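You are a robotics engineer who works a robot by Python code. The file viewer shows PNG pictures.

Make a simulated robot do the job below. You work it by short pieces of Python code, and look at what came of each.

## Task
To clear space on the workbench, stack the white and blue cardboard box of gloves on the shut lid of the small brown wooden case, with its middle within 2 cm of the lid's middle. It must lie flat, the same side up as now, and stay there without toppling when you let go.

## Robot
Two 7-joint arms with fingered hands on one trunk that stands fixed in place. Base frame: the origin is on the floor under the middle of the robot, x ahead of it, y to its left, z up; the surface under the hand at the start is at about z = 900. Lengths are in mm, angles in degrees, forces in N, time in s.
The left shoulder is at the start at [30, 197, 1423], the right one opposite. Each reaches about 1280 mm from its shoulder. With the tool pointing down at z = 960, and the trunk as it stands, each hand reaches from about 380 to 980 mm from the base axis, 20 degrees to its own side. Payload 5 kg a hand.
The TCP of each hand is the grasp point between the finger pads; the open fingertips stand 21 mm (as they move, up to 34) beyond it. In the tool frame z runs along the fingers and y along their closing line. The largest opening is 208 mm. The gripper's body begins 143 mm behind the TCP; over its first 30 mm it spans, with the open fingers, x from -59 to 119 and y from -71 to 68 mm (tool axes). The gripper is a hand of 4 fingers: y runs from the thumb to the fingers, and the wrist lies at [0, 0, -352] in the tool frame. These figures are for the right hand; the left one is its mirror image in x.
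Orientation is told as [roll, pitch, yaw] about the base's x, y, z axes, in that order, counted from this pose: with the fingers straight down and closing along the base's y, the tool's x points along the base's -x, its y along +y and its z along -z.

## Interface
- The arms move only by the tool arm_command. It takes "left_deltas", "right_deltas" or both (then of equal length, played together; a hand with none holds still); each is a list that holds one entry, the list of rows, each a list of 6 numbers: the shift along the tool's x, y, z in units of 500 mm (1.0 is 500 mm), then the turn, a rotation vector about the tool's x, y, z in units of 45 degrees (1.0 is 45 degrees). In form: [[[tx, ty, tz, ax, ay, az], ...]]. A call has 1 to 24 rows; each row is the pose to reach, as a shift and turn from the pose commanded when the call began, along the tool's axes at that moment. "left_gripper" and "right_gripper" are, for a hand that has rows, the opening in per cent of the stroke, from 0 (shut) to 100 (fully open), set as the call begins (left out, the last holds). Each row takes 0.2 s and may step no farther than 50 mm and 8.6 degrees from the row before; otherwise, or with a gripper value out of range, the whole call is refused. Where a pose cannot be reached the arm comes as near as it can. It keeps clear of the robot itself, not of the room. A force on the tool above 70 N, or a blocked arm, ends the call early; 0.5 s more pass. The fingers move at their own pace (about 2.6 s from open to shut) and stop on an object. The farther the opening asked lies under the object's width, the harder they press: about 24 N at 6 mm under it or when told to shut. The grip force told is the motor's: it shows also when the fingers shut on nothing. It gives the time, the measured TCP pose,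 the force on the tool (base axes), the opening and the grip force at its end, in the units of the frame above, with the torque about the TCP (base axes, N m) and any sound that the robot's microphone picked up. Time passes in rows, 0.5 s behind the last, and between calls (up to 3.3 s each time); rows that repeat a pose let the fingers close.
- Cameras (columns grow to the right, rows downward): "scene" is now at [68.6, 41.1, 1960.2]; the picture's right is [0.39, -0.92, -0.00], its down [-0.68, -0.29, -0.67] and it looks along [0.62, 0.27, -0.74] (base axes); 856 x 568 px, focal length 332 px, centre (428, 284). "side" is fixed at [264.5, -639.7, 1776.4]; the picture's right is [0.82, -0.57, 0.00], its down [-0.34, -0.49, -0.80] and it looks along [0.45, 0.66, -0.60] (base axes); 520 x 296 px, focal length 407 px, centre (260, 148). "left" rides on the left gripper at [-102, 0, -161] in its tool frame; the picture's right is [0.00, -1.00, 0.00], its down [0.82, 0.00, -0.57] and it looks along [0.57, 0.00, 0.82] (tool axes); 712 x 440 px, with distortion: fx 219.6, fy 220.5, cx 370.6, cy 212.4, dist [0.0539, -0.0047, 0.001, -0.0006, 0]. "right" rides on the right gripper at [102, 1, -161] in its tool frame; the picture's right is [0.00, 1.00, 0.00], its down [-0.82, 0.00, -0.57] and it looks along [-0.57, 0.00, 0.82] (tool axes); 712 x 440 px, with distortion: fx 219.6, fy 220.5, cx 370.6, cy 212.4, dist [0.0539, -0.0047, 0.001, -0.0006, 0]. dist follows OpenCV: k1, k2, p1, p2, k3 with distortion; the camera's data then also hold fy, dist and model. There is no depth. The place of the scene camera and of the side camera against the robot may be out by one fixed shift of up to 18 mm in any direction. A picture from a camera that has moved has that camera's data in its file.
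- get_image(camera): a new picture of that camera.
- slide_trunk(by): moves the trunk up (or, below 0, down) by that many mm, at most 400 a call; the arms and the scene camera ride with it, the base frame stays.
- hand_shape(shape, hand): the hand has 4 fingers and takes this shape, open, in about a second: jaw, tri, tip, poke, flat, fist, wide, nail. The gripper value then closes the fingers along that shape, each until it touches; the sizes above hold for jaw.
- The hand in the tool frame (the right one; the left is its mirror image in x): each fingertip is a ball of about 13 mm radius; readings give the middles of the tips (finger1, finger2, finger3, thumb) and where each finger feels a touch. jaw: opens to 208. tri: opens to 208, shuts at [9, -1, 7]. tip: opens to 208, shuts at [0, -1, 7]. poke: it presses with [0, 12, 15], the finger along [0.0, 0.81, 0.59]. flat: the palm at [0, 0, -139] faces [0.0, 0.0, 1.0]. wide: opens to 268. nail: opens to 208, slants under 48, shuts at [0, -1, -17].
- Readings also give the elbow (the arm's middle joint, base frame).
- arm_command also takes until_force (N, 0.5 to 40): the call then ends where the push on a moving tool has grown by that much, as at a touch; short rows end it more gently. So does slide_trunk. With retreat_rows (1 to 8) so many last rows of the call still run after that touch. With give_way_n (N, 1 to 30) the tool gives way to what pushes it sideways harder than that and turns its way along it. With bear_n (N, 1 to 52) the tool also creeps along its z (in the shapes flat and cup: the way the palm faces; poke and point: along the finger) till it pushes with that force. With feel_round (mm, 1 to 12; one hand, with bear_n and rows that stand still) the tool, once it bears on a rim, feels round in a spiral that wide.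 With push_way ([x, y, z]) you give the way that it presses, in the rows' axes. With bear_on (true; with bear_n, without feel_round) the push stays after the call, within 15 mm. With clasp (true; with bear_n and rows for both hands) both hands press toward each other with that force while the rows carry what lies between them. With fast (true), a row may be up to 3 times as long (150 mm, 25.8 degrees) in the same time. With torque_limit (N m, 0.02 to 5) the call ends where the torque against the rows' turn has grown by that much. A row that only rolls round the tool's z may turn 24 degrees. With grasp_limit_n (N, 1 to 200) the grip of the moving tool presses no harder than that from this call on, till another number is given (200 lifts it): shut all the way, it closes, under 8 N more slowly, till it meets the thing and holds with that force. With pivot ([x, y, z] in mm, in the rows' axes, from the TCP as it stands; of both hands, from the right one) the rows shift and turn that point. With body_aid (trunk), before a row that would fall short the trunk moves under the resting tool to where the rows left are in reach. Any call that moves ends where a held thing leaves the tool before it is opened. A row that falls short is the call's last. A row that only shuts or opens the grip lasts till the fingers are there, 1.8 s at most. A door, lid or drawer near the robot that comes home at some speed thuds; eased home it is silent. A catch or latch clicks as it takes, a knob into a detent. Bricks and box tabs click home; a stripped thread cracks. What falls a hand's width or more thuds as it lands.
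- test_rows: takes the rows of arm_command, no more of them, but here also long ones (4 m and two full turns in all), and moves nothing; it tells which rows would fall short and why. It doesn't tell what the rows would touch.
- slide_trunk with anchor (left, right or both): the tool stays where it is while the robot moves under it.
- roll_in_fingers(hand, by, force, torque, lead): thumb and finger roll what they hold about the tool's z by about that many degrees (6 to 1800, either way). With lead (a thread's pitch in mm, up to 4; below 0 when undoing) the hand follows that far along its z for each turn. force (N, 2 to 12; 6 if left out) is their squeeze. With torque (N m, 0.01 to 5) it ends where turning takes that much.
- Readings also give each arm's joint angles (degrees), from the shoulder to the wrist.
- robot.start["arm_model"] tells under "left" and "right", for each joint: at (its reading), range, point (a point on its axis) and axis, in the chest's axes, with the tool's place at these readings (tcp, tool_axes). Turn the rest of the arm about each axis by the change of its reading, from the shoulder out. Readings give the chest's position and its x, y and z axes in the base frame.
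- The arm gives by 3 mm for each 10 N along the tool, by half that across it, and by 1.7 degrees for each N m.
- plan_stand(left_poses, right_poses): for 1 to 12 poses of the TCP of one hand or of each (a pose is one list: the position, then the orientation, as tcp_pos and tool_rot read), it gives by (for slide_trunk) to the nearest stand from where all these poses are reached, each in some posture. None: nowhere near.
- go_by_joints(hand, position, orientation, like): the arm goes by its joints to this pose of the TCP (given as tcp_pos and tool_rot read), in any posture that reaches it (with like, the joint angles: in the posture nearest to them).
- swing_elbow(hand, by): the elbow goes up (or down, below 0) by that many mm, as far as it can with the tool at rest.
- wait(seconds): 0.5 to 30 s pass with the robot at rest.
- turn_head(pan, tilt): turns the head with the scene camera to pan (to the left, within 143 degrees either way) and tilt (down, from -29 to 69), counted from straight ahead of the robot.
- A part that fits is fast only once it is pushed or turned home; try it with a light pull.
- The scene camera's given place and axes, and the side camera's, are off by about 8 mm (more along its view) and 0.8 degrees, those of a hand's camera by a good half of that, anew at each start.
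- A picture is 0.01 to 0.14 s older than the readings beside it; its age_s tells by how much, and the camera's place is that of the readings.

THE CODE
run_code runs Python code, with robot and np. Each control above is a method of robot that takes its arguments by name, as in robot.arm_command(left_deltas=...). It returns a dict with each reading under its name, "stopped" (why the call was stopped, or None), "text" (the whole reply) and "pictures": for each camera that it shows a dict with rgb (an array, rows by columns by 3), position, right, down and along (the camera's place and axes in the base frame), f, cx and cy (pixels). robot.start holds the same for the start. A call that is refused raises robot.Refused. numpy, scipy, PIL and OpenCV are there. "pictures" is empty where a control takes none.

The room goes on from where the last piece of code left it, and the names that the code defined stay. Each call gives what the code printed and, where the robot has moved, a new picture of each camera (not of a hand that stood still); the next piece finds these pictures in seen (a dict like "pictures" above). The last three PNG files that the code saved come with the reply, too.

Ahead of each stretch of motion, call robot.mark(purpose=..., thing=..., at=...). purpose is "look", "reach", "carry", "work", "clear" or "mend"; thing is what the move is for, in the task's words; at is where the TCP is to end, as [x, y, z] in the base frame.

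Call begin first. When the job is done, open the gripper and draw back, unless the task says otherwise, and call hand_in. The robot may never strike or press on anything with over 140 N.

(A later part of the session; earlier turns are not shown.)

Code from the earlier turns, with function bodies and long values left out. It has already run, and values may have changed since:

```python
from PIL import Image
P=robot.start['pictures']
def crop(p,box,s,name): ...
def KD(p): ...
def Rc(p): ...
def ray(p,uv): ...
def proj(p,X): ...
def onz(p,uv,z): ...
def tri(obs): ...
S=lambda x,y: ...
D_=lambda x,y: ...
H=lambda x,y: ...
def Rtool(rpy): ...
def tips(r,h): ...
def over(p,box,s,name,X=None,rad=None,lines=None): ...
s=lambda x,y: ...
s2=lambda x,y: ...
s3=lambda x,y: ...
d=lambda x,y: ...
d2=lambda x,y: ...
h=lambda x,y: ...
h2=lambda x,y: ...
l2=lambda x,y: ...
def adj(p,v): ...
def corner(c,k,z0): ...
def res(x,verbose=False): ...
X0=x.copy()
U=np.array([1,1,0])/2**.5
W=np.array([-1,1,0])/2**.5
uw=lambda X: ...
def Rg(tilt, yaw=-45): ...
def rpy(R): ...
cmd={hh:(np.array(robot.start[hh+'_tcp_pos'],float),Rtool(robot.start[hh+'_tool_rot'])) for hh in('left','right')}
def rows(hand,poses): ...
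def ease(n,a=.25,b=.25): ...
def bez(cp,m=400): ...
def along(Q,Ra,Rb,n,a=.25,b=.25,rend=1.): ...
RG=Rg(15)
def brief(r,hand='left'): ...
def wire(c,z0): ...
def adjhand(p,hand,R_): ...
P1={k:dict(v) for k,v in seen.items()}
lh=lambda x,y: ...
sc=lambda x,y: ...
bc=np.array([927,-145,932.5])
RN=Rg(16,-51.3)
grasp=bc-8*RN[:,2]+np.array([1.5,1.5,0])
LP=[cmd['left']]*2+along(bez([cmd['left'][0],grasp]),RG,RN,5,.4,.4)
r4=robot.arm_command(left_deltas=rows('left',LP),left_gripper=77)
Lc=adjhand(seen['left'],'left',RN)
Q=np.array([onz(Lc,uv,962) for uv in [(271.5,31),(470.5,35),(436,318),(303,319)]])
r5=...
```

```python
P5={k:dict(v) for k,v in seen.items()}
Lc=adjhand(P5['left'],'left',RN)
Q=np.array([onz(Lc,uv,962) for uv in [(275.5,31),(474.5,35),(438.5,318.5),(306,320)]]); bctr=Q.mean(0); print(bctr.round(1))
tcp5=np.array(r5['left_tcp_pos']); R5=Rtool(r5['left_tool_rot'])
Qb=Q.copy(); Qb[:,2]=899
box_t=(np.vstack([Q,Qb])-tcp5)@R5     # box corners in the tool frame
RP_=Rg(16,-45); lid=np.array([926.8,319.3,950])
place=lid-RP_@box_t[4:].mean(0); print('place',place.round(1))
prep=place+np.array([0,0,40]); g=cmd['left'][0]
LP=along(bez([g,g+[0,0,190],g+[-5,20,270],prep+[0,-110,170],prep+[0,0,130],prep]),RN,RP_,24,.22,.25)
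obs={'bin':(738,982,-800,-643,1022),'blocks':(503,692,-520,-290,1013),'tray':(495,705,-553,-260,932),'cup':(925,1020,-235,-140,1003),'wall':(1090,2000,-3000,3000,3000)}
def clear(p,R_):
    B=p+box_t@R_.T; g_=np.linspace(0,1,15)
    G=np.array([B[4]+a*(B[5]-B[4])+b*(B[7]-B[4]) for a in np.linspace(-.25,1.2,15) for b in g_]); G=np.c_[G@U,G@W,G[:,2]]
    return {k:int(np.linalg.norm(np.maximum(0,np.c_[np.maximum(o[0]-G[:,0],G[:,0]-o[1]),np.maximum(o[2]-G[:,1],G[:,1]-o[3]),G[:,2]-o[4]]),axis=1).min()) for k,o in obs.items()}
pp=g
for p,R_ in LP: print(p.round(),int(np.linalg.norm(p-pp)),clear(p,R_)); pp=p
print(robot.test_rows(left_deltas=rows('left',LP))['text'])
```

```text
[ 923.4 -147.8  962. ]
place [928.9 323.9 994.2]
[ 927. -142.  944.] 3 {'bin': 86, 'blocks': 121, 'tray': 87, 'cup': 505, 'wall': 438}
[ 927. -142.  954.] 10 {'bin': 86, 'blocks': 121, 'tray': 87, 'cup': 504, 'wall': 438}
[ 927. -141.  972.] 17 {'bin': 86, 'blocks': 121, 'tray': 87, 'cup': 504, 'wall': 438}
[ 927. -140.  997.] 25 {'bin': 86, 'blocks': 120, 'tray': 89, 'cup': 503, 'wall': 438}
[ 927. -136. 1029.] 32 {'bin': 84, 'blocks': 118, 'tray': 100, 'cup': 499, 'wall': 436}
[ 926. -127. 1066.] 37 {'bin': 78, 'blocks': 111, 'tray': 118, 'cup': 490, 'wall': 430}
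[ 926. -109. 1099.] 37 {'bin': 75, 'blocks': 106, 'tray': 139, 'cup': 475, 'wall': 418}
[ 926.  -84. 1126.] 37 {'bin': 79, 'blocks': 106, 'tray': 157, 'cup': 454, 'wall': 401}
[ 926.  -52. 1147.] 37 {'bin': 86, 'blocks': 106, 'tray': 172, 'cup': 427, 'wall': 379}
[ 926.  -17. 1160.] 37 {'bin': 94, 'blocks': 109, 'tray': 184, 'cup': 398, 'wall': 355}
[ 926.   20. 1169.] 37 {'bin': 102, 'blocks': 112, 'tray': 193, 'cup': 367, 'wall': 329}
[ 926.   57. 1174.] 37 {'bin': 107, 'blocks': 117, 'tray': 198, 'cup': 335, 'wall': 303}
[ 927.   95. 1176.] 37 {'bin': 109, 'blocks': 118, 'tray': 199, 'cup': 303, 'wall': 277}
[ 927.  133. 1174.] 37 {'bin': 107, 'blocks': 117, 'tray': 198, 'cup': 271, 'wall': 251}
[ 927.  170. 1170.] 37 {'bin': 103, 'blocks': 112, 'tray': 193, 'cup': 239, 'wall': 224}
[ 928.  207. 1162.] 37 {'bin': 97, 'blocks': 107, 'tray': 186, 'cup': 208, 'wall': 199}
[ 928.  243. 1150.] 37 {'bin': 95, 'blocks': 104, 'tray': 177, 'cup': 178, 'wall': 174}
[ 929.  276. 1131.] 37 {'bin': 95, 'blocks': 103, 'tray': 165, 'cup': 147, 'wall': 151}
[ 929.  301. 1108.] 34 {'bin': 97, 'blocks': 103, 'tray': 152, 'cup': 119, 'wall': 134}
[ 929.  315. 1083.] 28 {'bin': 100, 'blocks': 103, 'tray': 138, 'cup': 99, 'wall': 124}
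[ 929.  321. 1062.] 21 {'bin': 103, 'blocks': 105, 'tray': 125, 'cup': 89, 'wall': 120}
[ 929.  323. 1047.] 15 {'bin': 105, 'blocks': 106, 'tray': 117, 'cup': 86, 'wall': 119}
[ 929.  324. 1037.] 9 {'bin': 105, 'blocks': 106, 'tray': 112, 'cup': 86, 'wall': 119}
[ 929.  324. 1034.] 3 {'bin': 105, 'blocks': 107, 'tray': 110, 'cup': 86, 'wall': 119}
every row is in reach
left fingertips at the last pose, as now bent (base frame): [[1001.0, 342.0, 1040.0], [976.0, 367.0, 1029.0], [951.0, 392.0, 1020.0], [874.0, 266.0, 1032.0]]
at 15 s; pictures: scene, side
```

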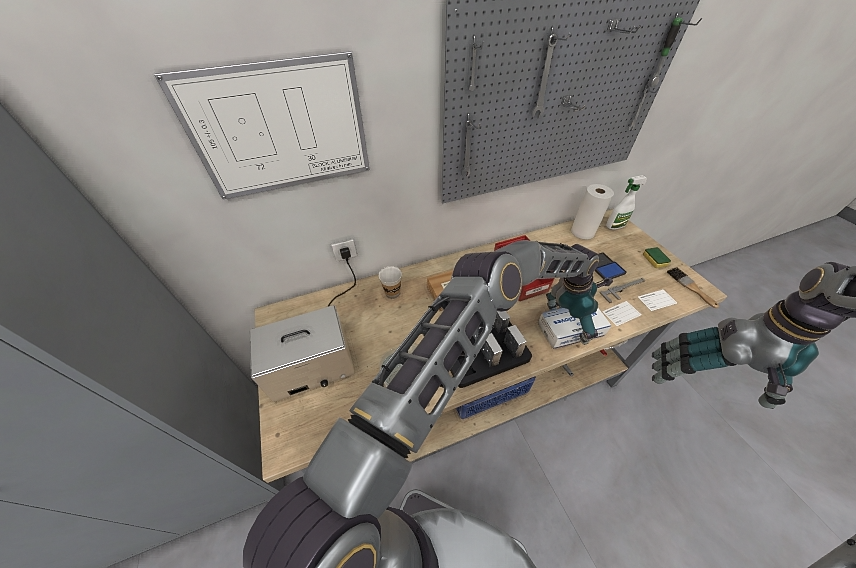

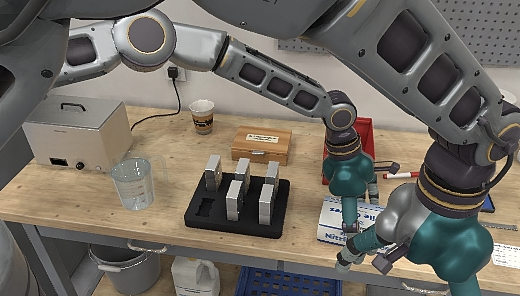

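```python
LP=along(bez([g,g+[0,0,170],g+[-5,20,230],prep+[0,-110,130],prep+[0,0,100],prep]),RN,RP_,22,.22,.25)
print(min(min(clear(p,R_).values()) for p,R_ in LP))
robot.mark(purpose='carry',thing='white and blue cardboard box of gloves',at=[float(v) for v in place.round()])
r6=robot.arm_command(left_deltas=rows('left',LP)); cmd['left']=LP[-1]; brief(r6); print(prep)
```

```text
61
stopped None
  clock 19.8
  left_tcp_pos [926.5, 325.5, 1036.1]
  left_tool_rot [0.2, -15.8, -44.7]
  left_wrist_force [0.4, -0.3, -3.9]
  left_ft_torque [0.02, 0.02, -0.02]
  left_grip_width 113.5
  left_grip_force 18.4
  left_shape jaw
  left_fingertips [[-37.1, 66.0, 7.9], [0.9, 66.1, 9.2], [37.1, 66.2, 7.9], [-0.3, -76.7, 6.1]]
  left_touch [[-36.8, 54.6, 7.9], [0.1, 56.2, 8.7], [37.3, 55.4, 8.5], [-0.3, -63.0, 5.9]]
  left_joint angles [21.4, 61.0, 16.9, 58.7, -26.5, 50.4, 43.7]
  left_elbow [444.3, 403.6, 1553.4]
  left joints allow a turn about the tool's z of [230.0, -160.0]
  chest position [6.8, -1.0, 1420.8]
[ 928.91021431  323.85499294 1034.19524423]
at 20 s; pictures: scene, left, side
```

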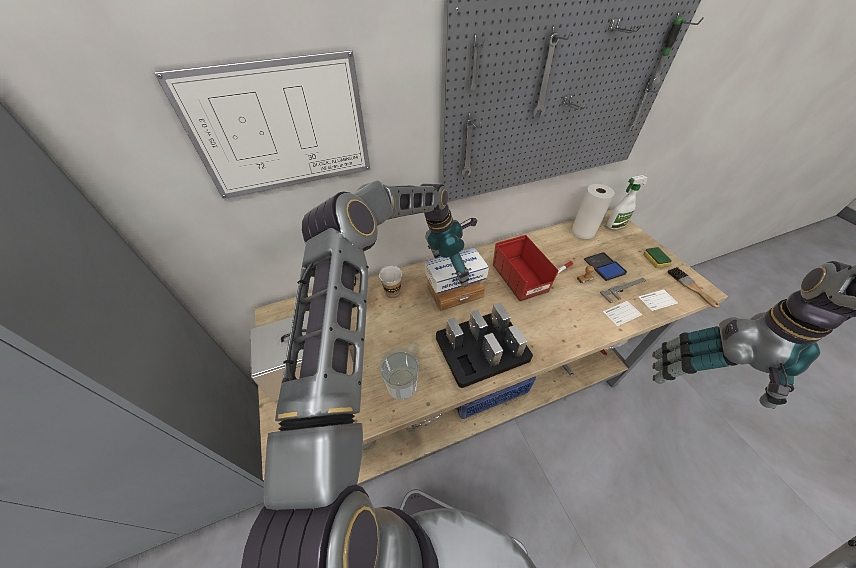

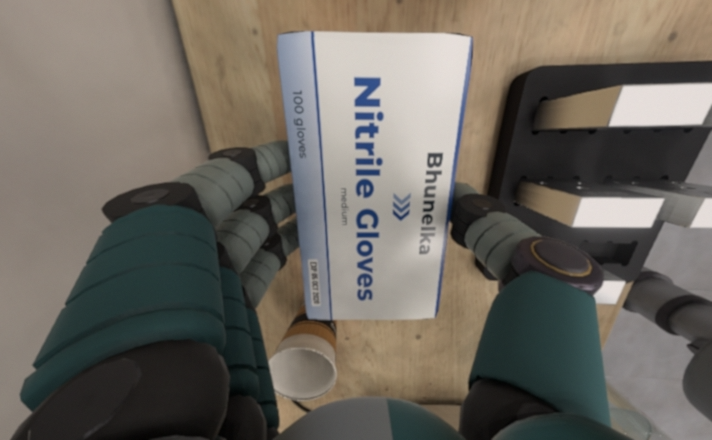

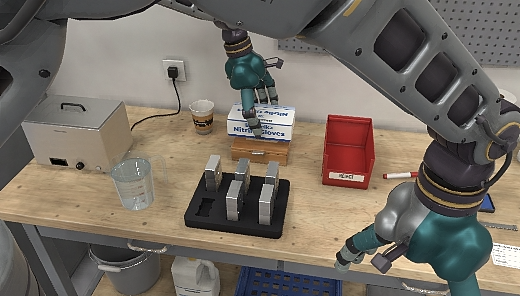

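```python
P6={k:dict(v) for k,v in seen.items()}
Sd=adj(P6['side'],X0[6:12]); Sc=adj(P6['scene'],X0[0:6])
B=np.array(r6['left_tcp_pos'])+box_t@Rtool(r6['left_tool_rot']).T; print(B.round(),B.mean(0).round(1))
bw=[B[[0,1,2,3,0]],B[[1,5,6,2]]]
over(Sd,(215,90,310,175),11,'a.png',tips(r6,'left'),13,lines=bw+wire(X0[32:38],X0[24]))
over(Sc,(415,235,505,320),11,'b.png',tips(r6,'left'),13,lines=bw+wire(X0[32:38],X0[24]))
```

```text
[[1043.  287. 1054.]
 [ 959.  204. 1054.]
 [ 806.  352. 1055.]
 [ 890.  440. 1056.]
 [1042.  288.  991.]
 [ 959.  204.  991.]
 [ 806.  353.  992.]
 [ 890.  440.  993.]] [ 924.5  321.  1023.4]
at 20 s; pictures: a.png, b.png
```

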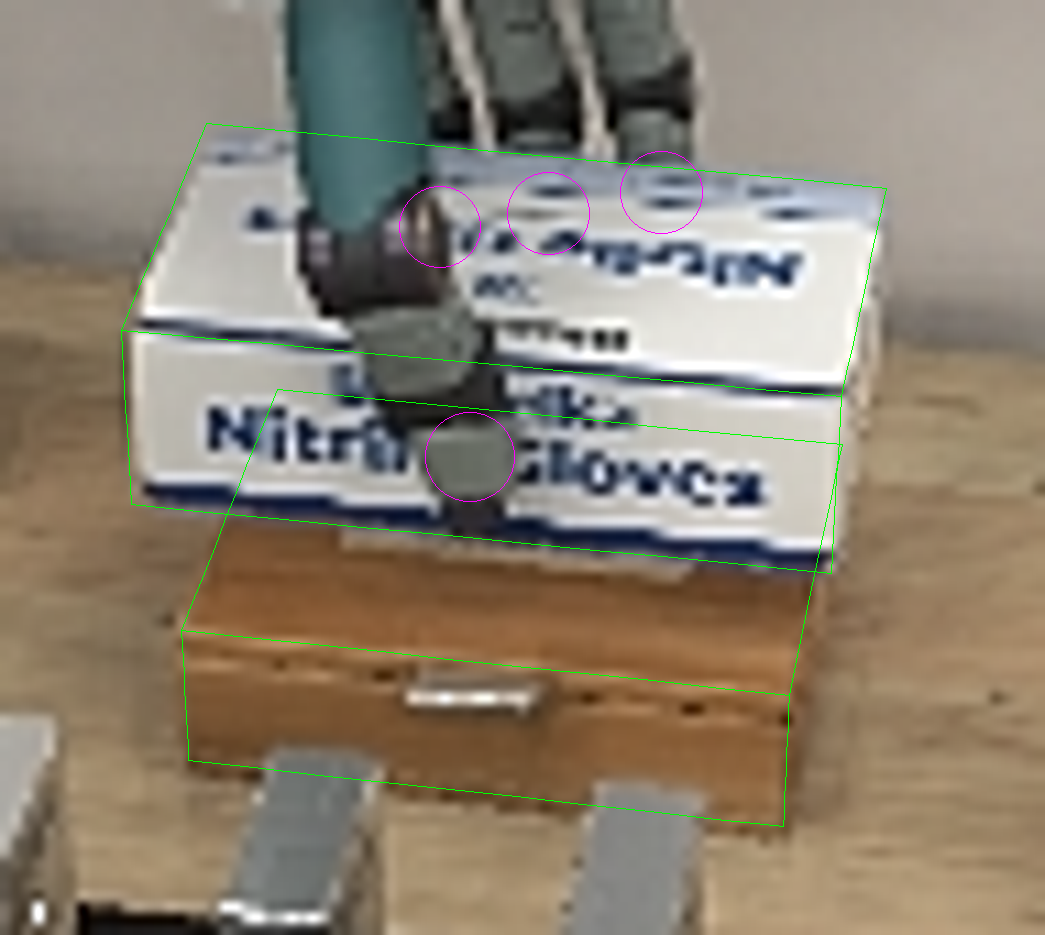

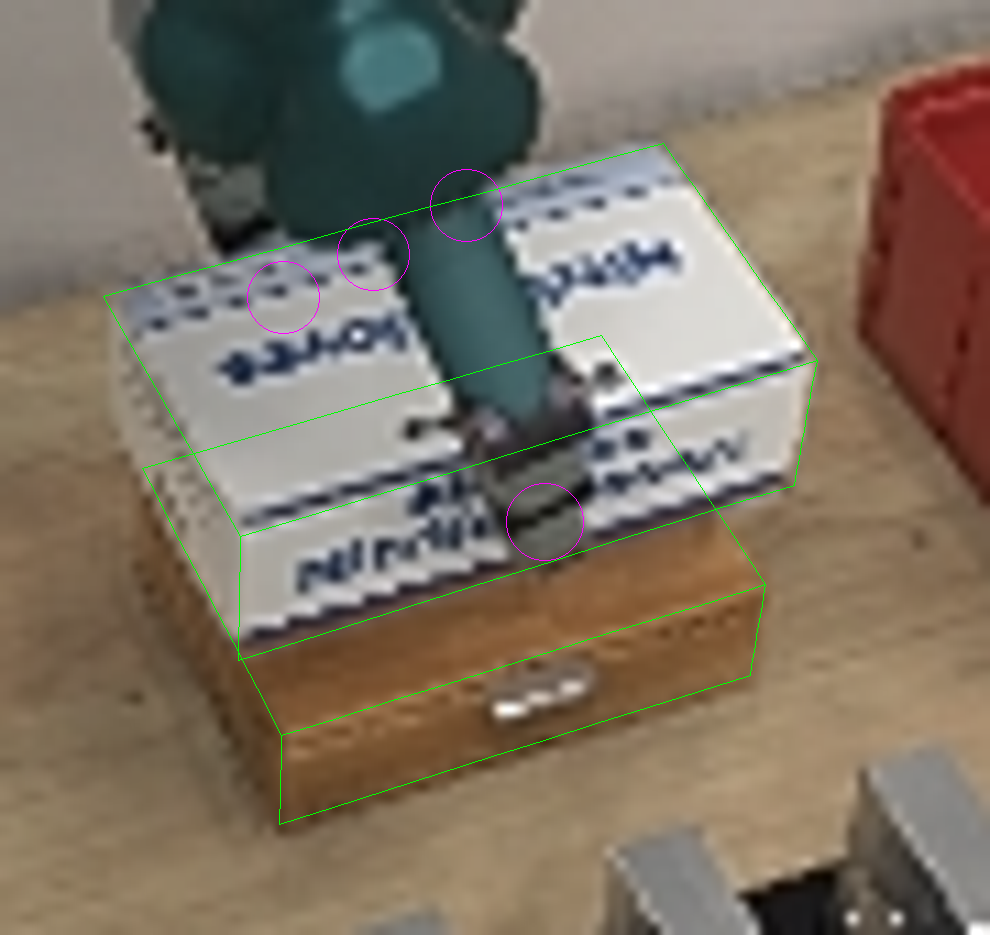

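```python
p0=cmd['left'][0]
robot.mark(purpose='carry',thing='white and blue cardboard box of gloves',at=[931.,324.,993.])
LP=[(p0+np.array([2.5*min(1,dz/25),0,-dz]),RP_) for dz in (10,20,29,34,37,39,40.5,42,43.5,45,46.5,48)]
r7=robot.arm_command(left_deltas=rows('left',LP),until_force=4); brief(r7); print(r7['text'][:400])
```

```text
stopped stopped in row 8 (left hand): the force on the tool changed by as much as was asked; the commanded pose now lies on the row's line, as far along as the tool got
  clock 22.5
  left_tcp_pos [928.3, 324.4, 1000.1]
  left_tool_rot [0.1, -16.0, -44.6]
  left_wrist_force [-0.3, -0.5, -2.2]
  left_ft_torque [-0.02, -0.08, 0.0]
  left_grip_width 113.5
  left_grip_force 18.0
  left_shape jaw
  left_fingertips [[-37.1, 66.0, 7.9], [0.9, 66.1, 9.2], [37.1, 66.2, 7.9], [0.4, -76.7, 5.7]]
  left_touch [[-37.7, 54.8, 7.7], [1.0, 54.6, 9.6], [36.6, 55.6, 8.1], [0.3, -64.8, 5.6]]
  left_joint angles [21.7, 64.0, 16.2, 57.2, -26.4, 48.6, 42.8]
  left_elbow [451.2, 399.8, 1531.8]
  left joints allow a turn about the tool's z of [230.0, -160.0]
  chest position [6.6, -1.0, 1420.8]
clock: 22.5
left_tcp_pos: [928.3, 324.4, 1000.1]
left_tool_rot: [0.1, -16.0, -44.6]
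left_wrist_force: [-0.3, -0.5, -2.2]
left_ft_torque: [-0.02, -0.08, 0.0]
left_grip_width: 113.5
left_grip_force: 18.0
left_shape: jaw
left_fingertips: [[-37.1, 66.0, 7.9], [0.9, 66.1, 9.2], [37.1, 66.2, 7.9], [0.4, -76.7, 5.7]]
left_touch: [[-37.7, 54.8, 7.7], [1.0, 54.6, 9.6], [36.6, 55.6, 8.1], [0.3, -64.8, 5.6]]
at 23 s; pictures: scene, left, side
```

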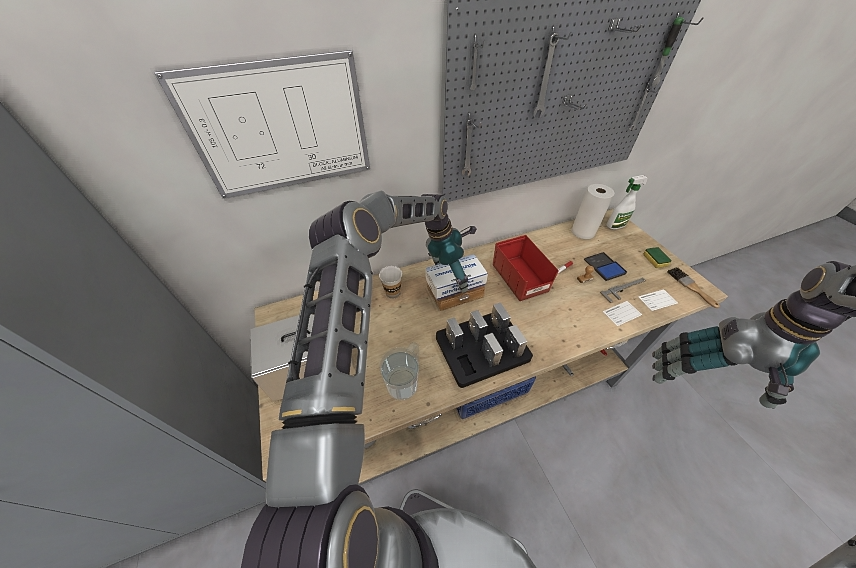

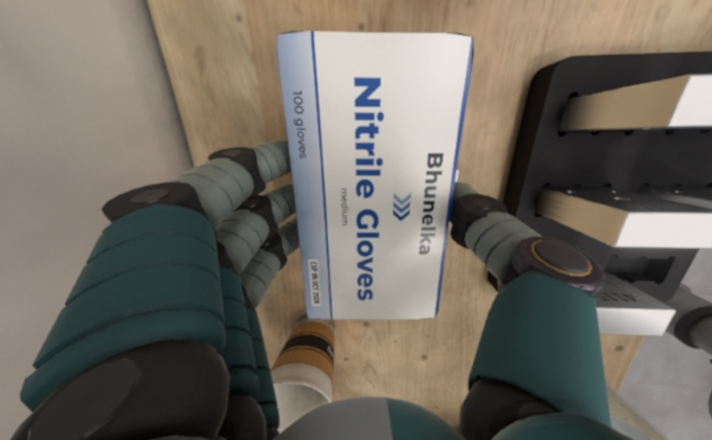

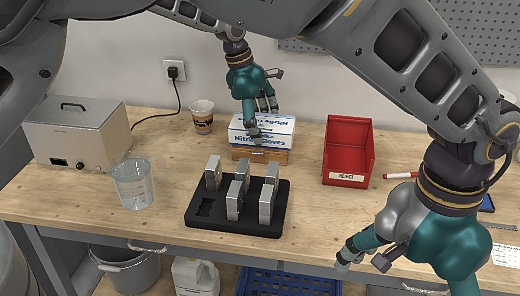

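```python
P7={k:dict(v) for k,v in seen.items()}
Sd=adj(P7['side'],X0[6:12]); Sc=adj(P7['scene'],X0[0:6])
B=np.array(r7['left_tcp_pos'])+box_t@Rtool(r7['left_tool_rot']).T; print(B.round(),B.mean(0).round(1))
crop(P7['side'],(215,95,310,175),11,'a.png')
crop(P7['scene'],(415,240,505,320),11,'b.png')
a=np.hstack([P6['left']['rgb'][10:340,260:490],P7['left']['rgb'][10:340,260:490]]); Image.fromarray(a).resize((a.shape[1]*3,a.shape[0]*3),Image.BICUBIC).save('c.png')
```

```text
[[1044.  286. 1019.]
 [ 961.  203. 1019.]
 [ 808.  351. 1019.]
 [ 892.  439. 1019.]
 [1044.  287.  956.]
 [ 961.  203.  956.]
 [ 808.  351.  956.]
 [ 892.  439.  956.]] [926.3 319.8 987.4]
at 23 s; pictures: a.png, b.png, c.png
```

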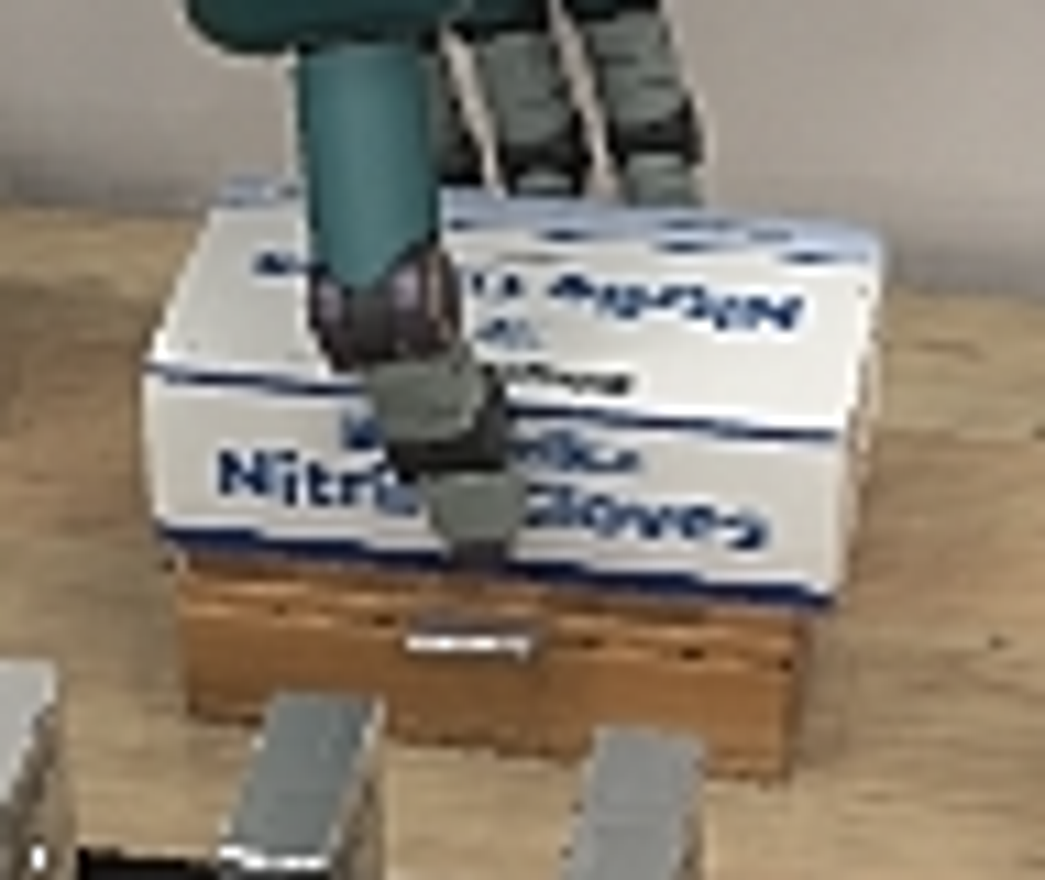

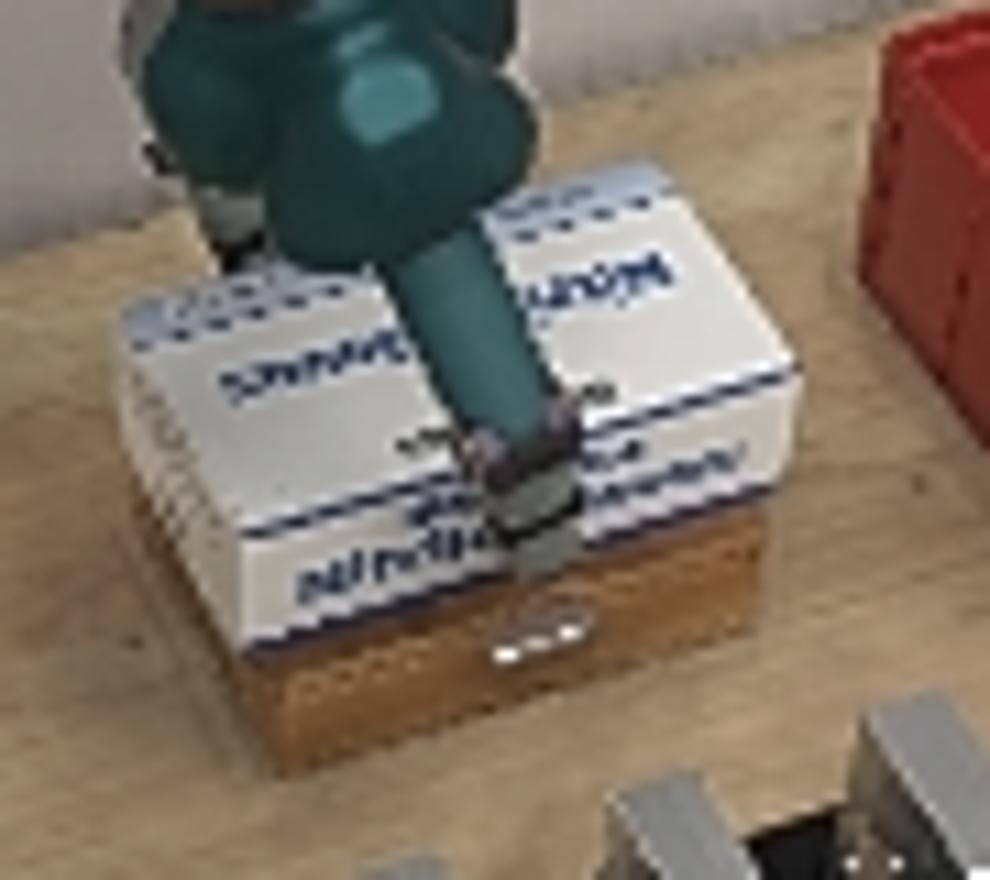

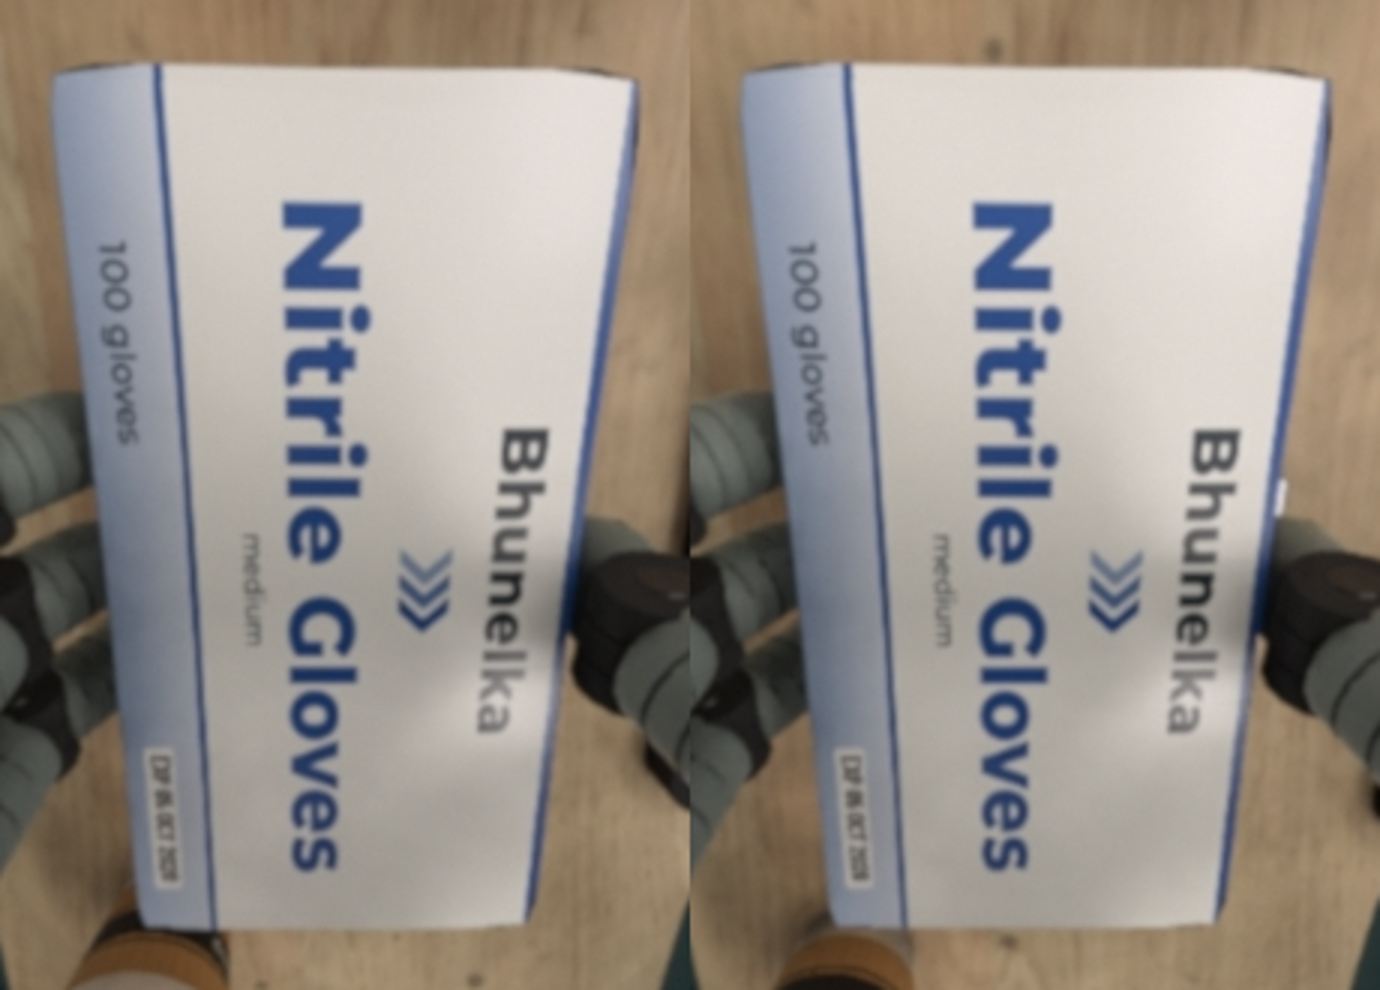

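```python
p0=np.array(r7['left_tcp_pos']); cmd['left']=(p0,RP_)
end=p0+np.array([-85,15,190])
robot.mark(purpose='clear',thing='white and blue cardboard box of gloves',at=[float(v) for v in end.round()])
LP=[cmd['left']]*3+along(bez([p0,p0+[0,0,110],p0+[0,0,160],end]),RP_,RP_,9,.35,.3)
r8=robot.arm_command(left_deltas=rows('left',LP),left_gripper=85); cmd['left']=LP[-1]; brief(r8)
```

```text
stopped None
  clock 27.4
  left_tcp_pos [845.7, 334.6, 1188.2]
  left_tool_rot [0.1, -15.8, -45.2]
  left_wrist_force [0.2, -0.6, -0.8]
  left_ft_torque [0.02, 0.02, -0.01]
  left_grip_width 176.9
  left_grip_force 0.0
  left_shape jaw
  left_fingertips [[-36.8, 101.1, 8.7], [0.8, 101.3, 8.4], [37.0, 100.6, 9.2], [0.0, -104.3, 5.8]]
  left_joint angles [23.0, 41.7, 18.3, 76.6, -23.5, 52.2, 45.0]
  left_elbow [356.1, 428.9, 1691.9]
  left joints allow a turn about the tool's z of [240.0, -170.0]
  chest position [6.5, 0.6, 1421.8]
at 27 s; pictures: scene, left, side
```

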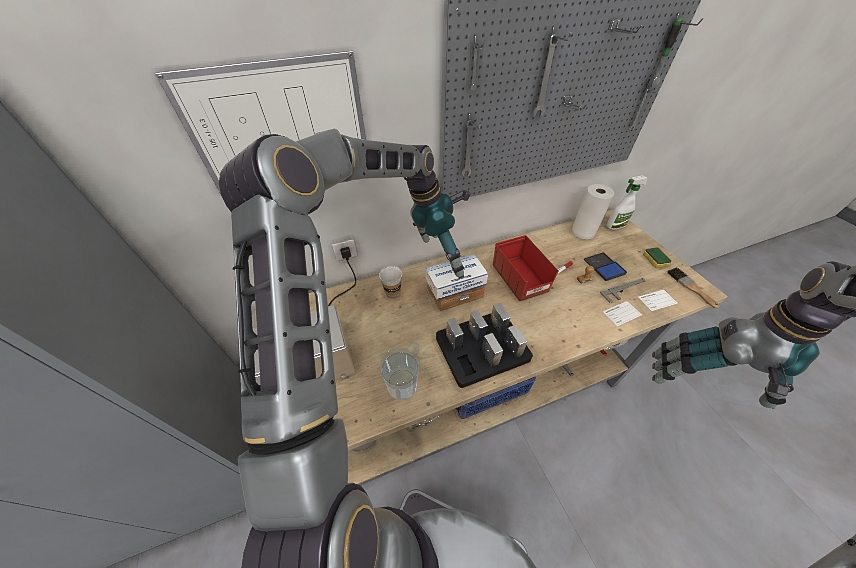

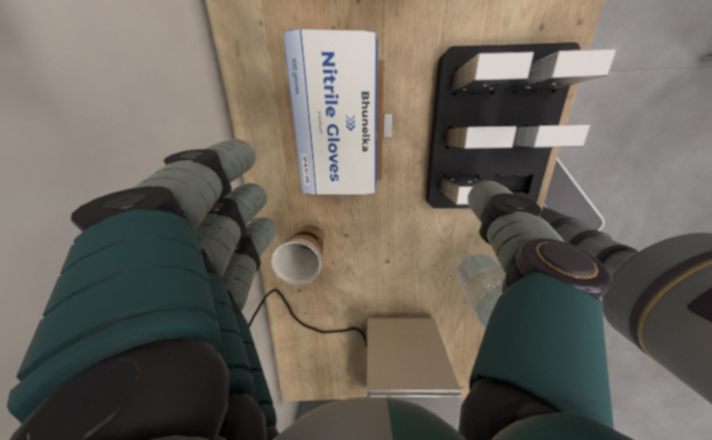

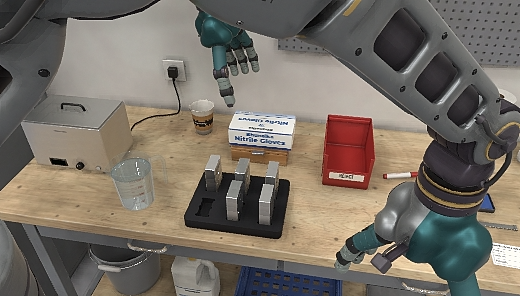

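```python
P8={k:dict(v) for k,v in seen.items()}
Lc=adjhand(P8['left'],'left',RP_)
Q=np.array([onz(Lc,uv,1019) for uv in [(284,29.5),(378,31),(376,194.5),(302,194.5)]])
F=np.array([onz(Lc,uv,955) for uv in [(384,60),(381.5,180)]])
print('box top',[uw(q).tolist() for q in Q],uw(Q.mean(0)))
print('lid front edge',[uw(q).tolist() for q in F],'lid middle',uw(F.mean(0)+U*68))
crop(P8['left'],(260,10,420,220),5,'a.png')
a=np.vstack([P['side']['rgb'][80:280],P8['side']['rgb'][80:280]]); Image.fromarray(a).resize((a.shape[1]*3,a.shape[0]*3),Image.BICUBIC).save('b.png')
a=np.vstack([P1['scene']['rgb'][170:410,330:740],P8['scene']['rgb'][170:410,330:740]]); Image.fromarray(a).resize((a.shape[1]*3,a.shape[0]*3),Image.BICUBIC).save('c.png')
```

```text
box top [[943.0, -538.0, 1019.0], [824.0, -539.0, 1019.0], [823.0, -324.0, 1019.0], [944.0, -324.0, 1019.0]] [ 884. -431. 1019.]
lid front edge [[811.0, -526.0, 955.0], [811.0, -336.0, 955.0]] lid middle [ 879. -431.  955.]
at 27 s; pictures: a.png, b.png, c.png
```

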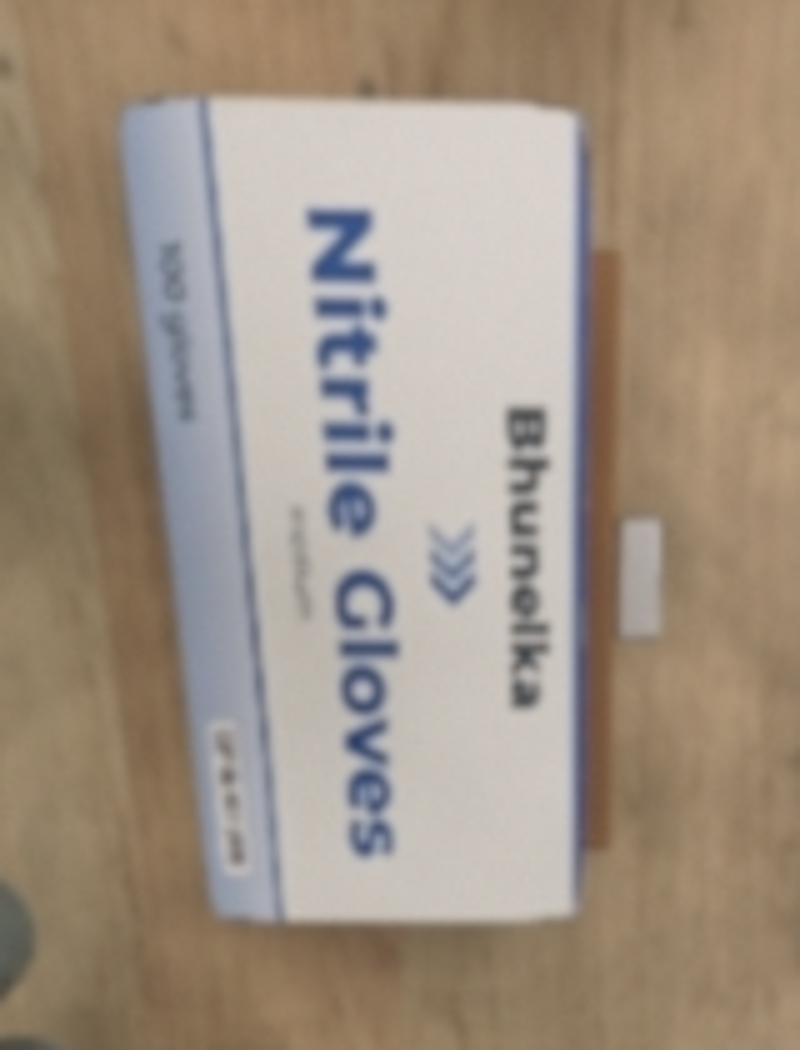

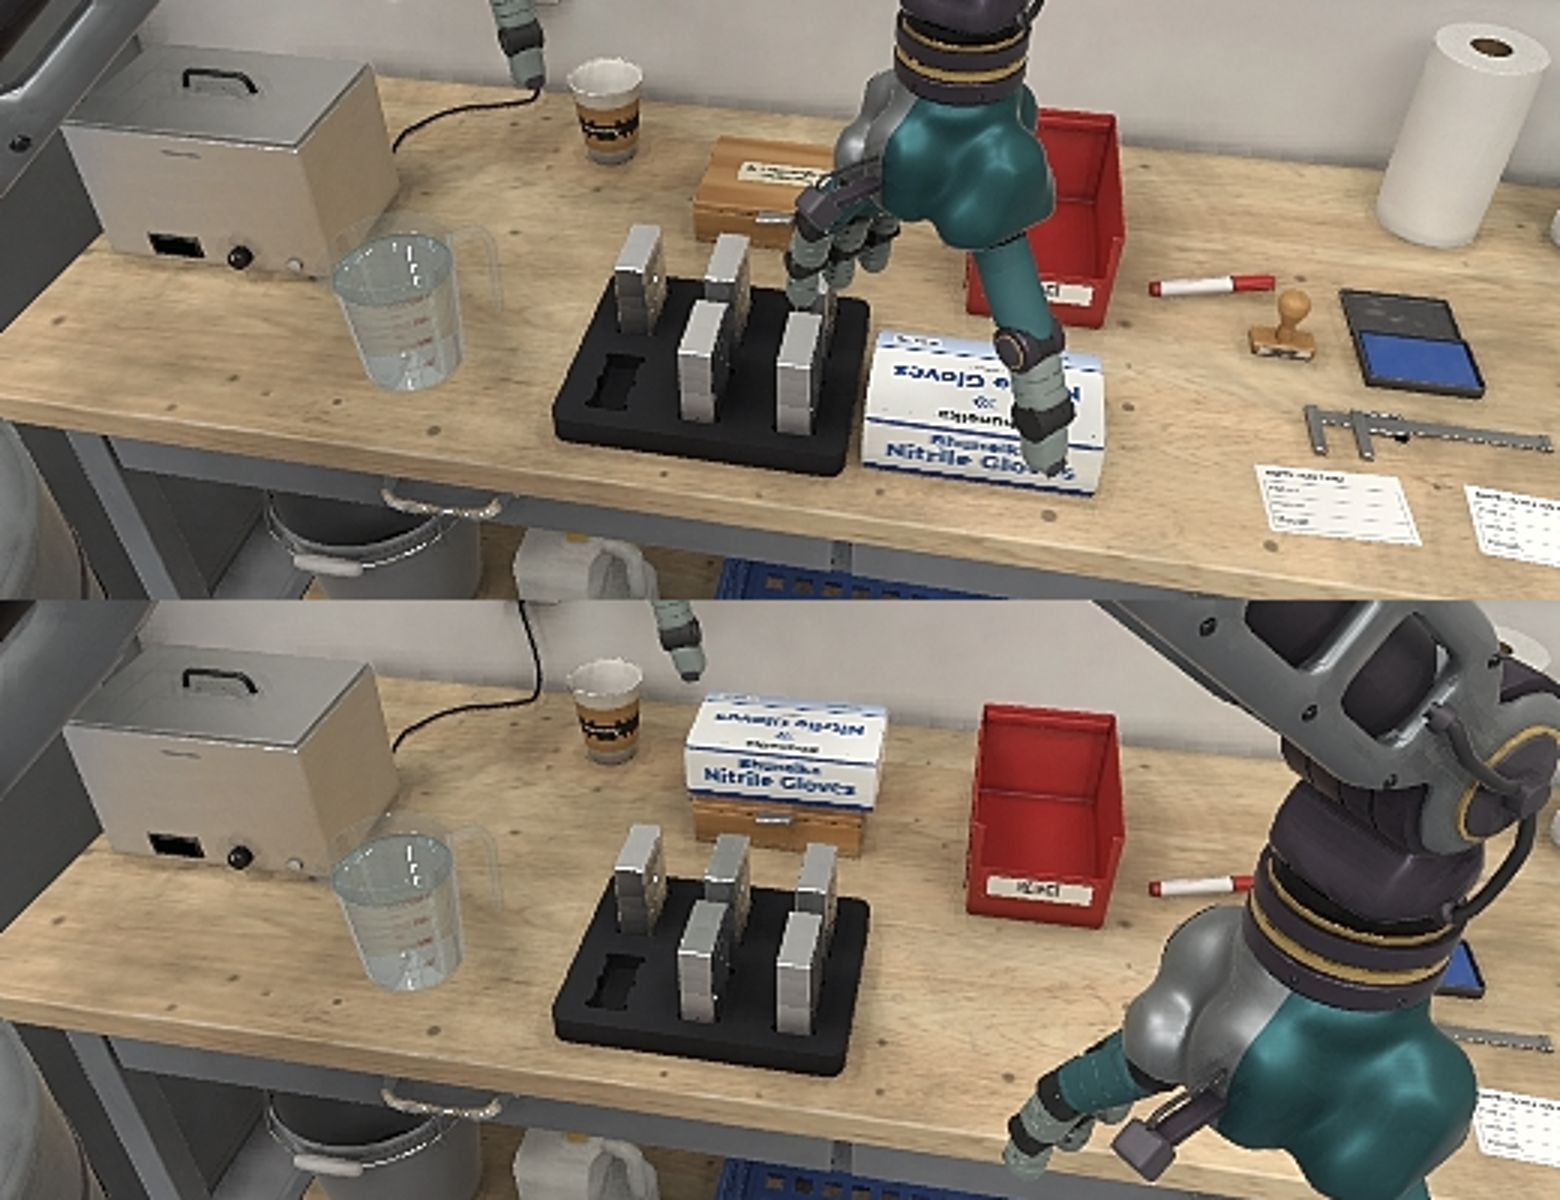

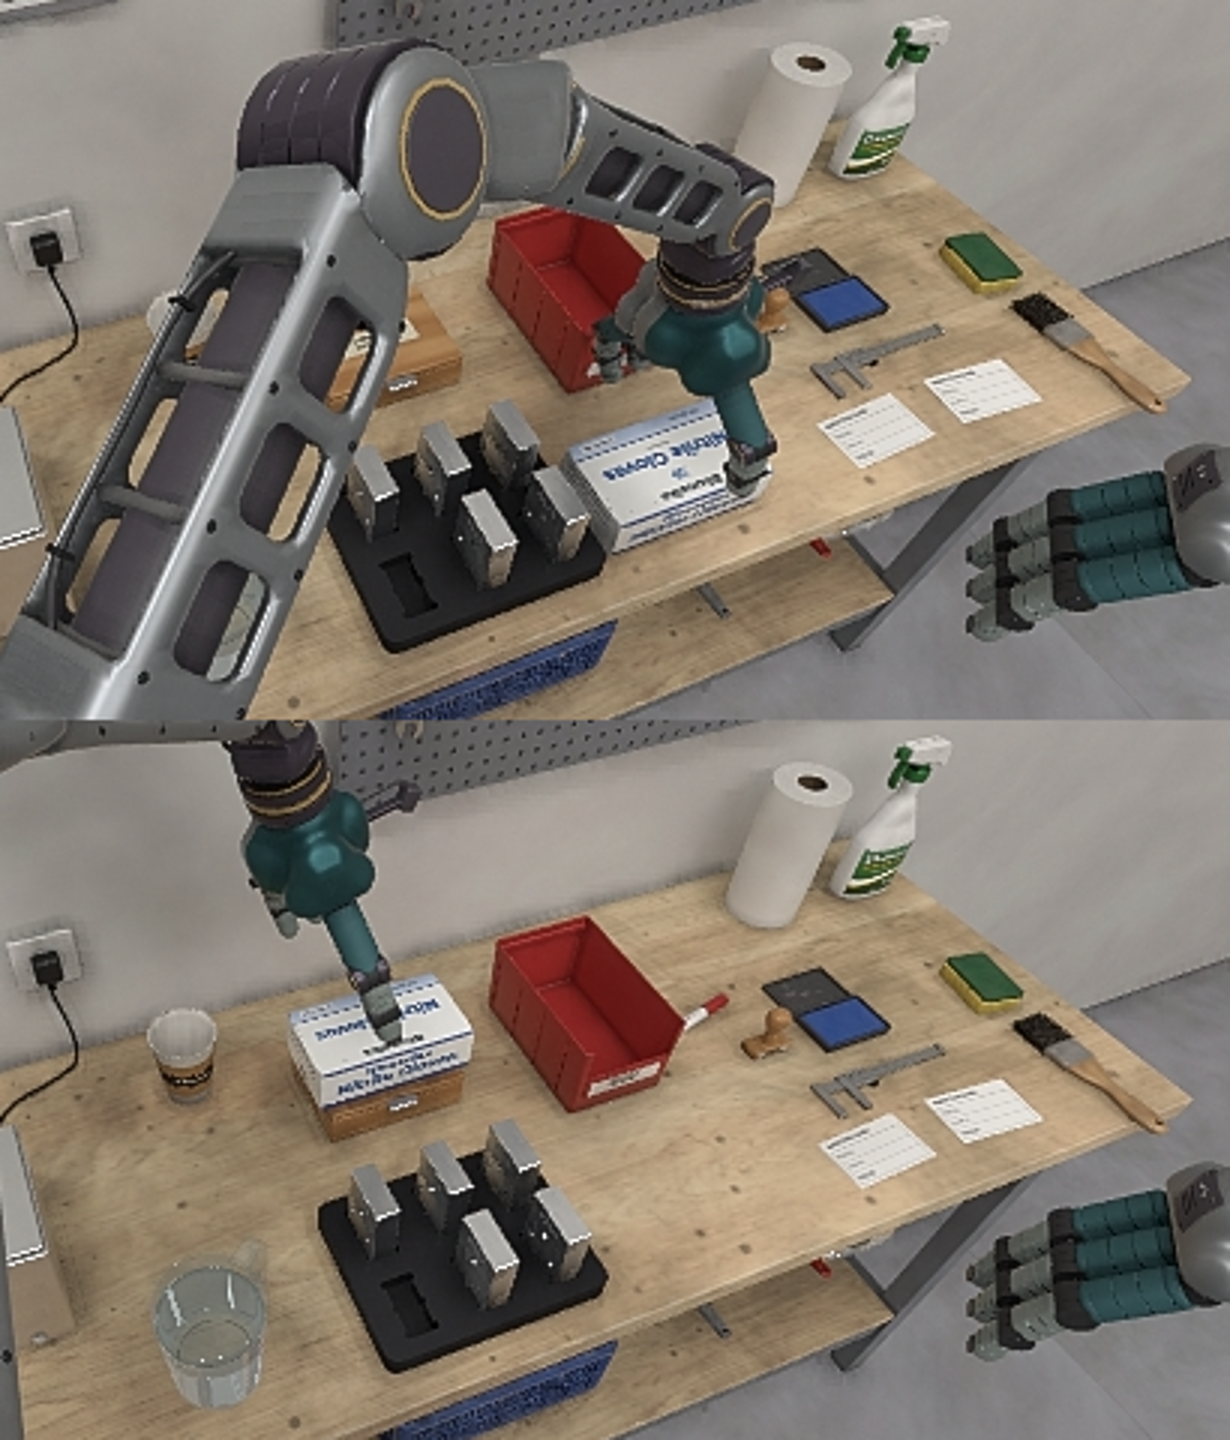

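Request:
hand_in()

```text
Handed in.
```

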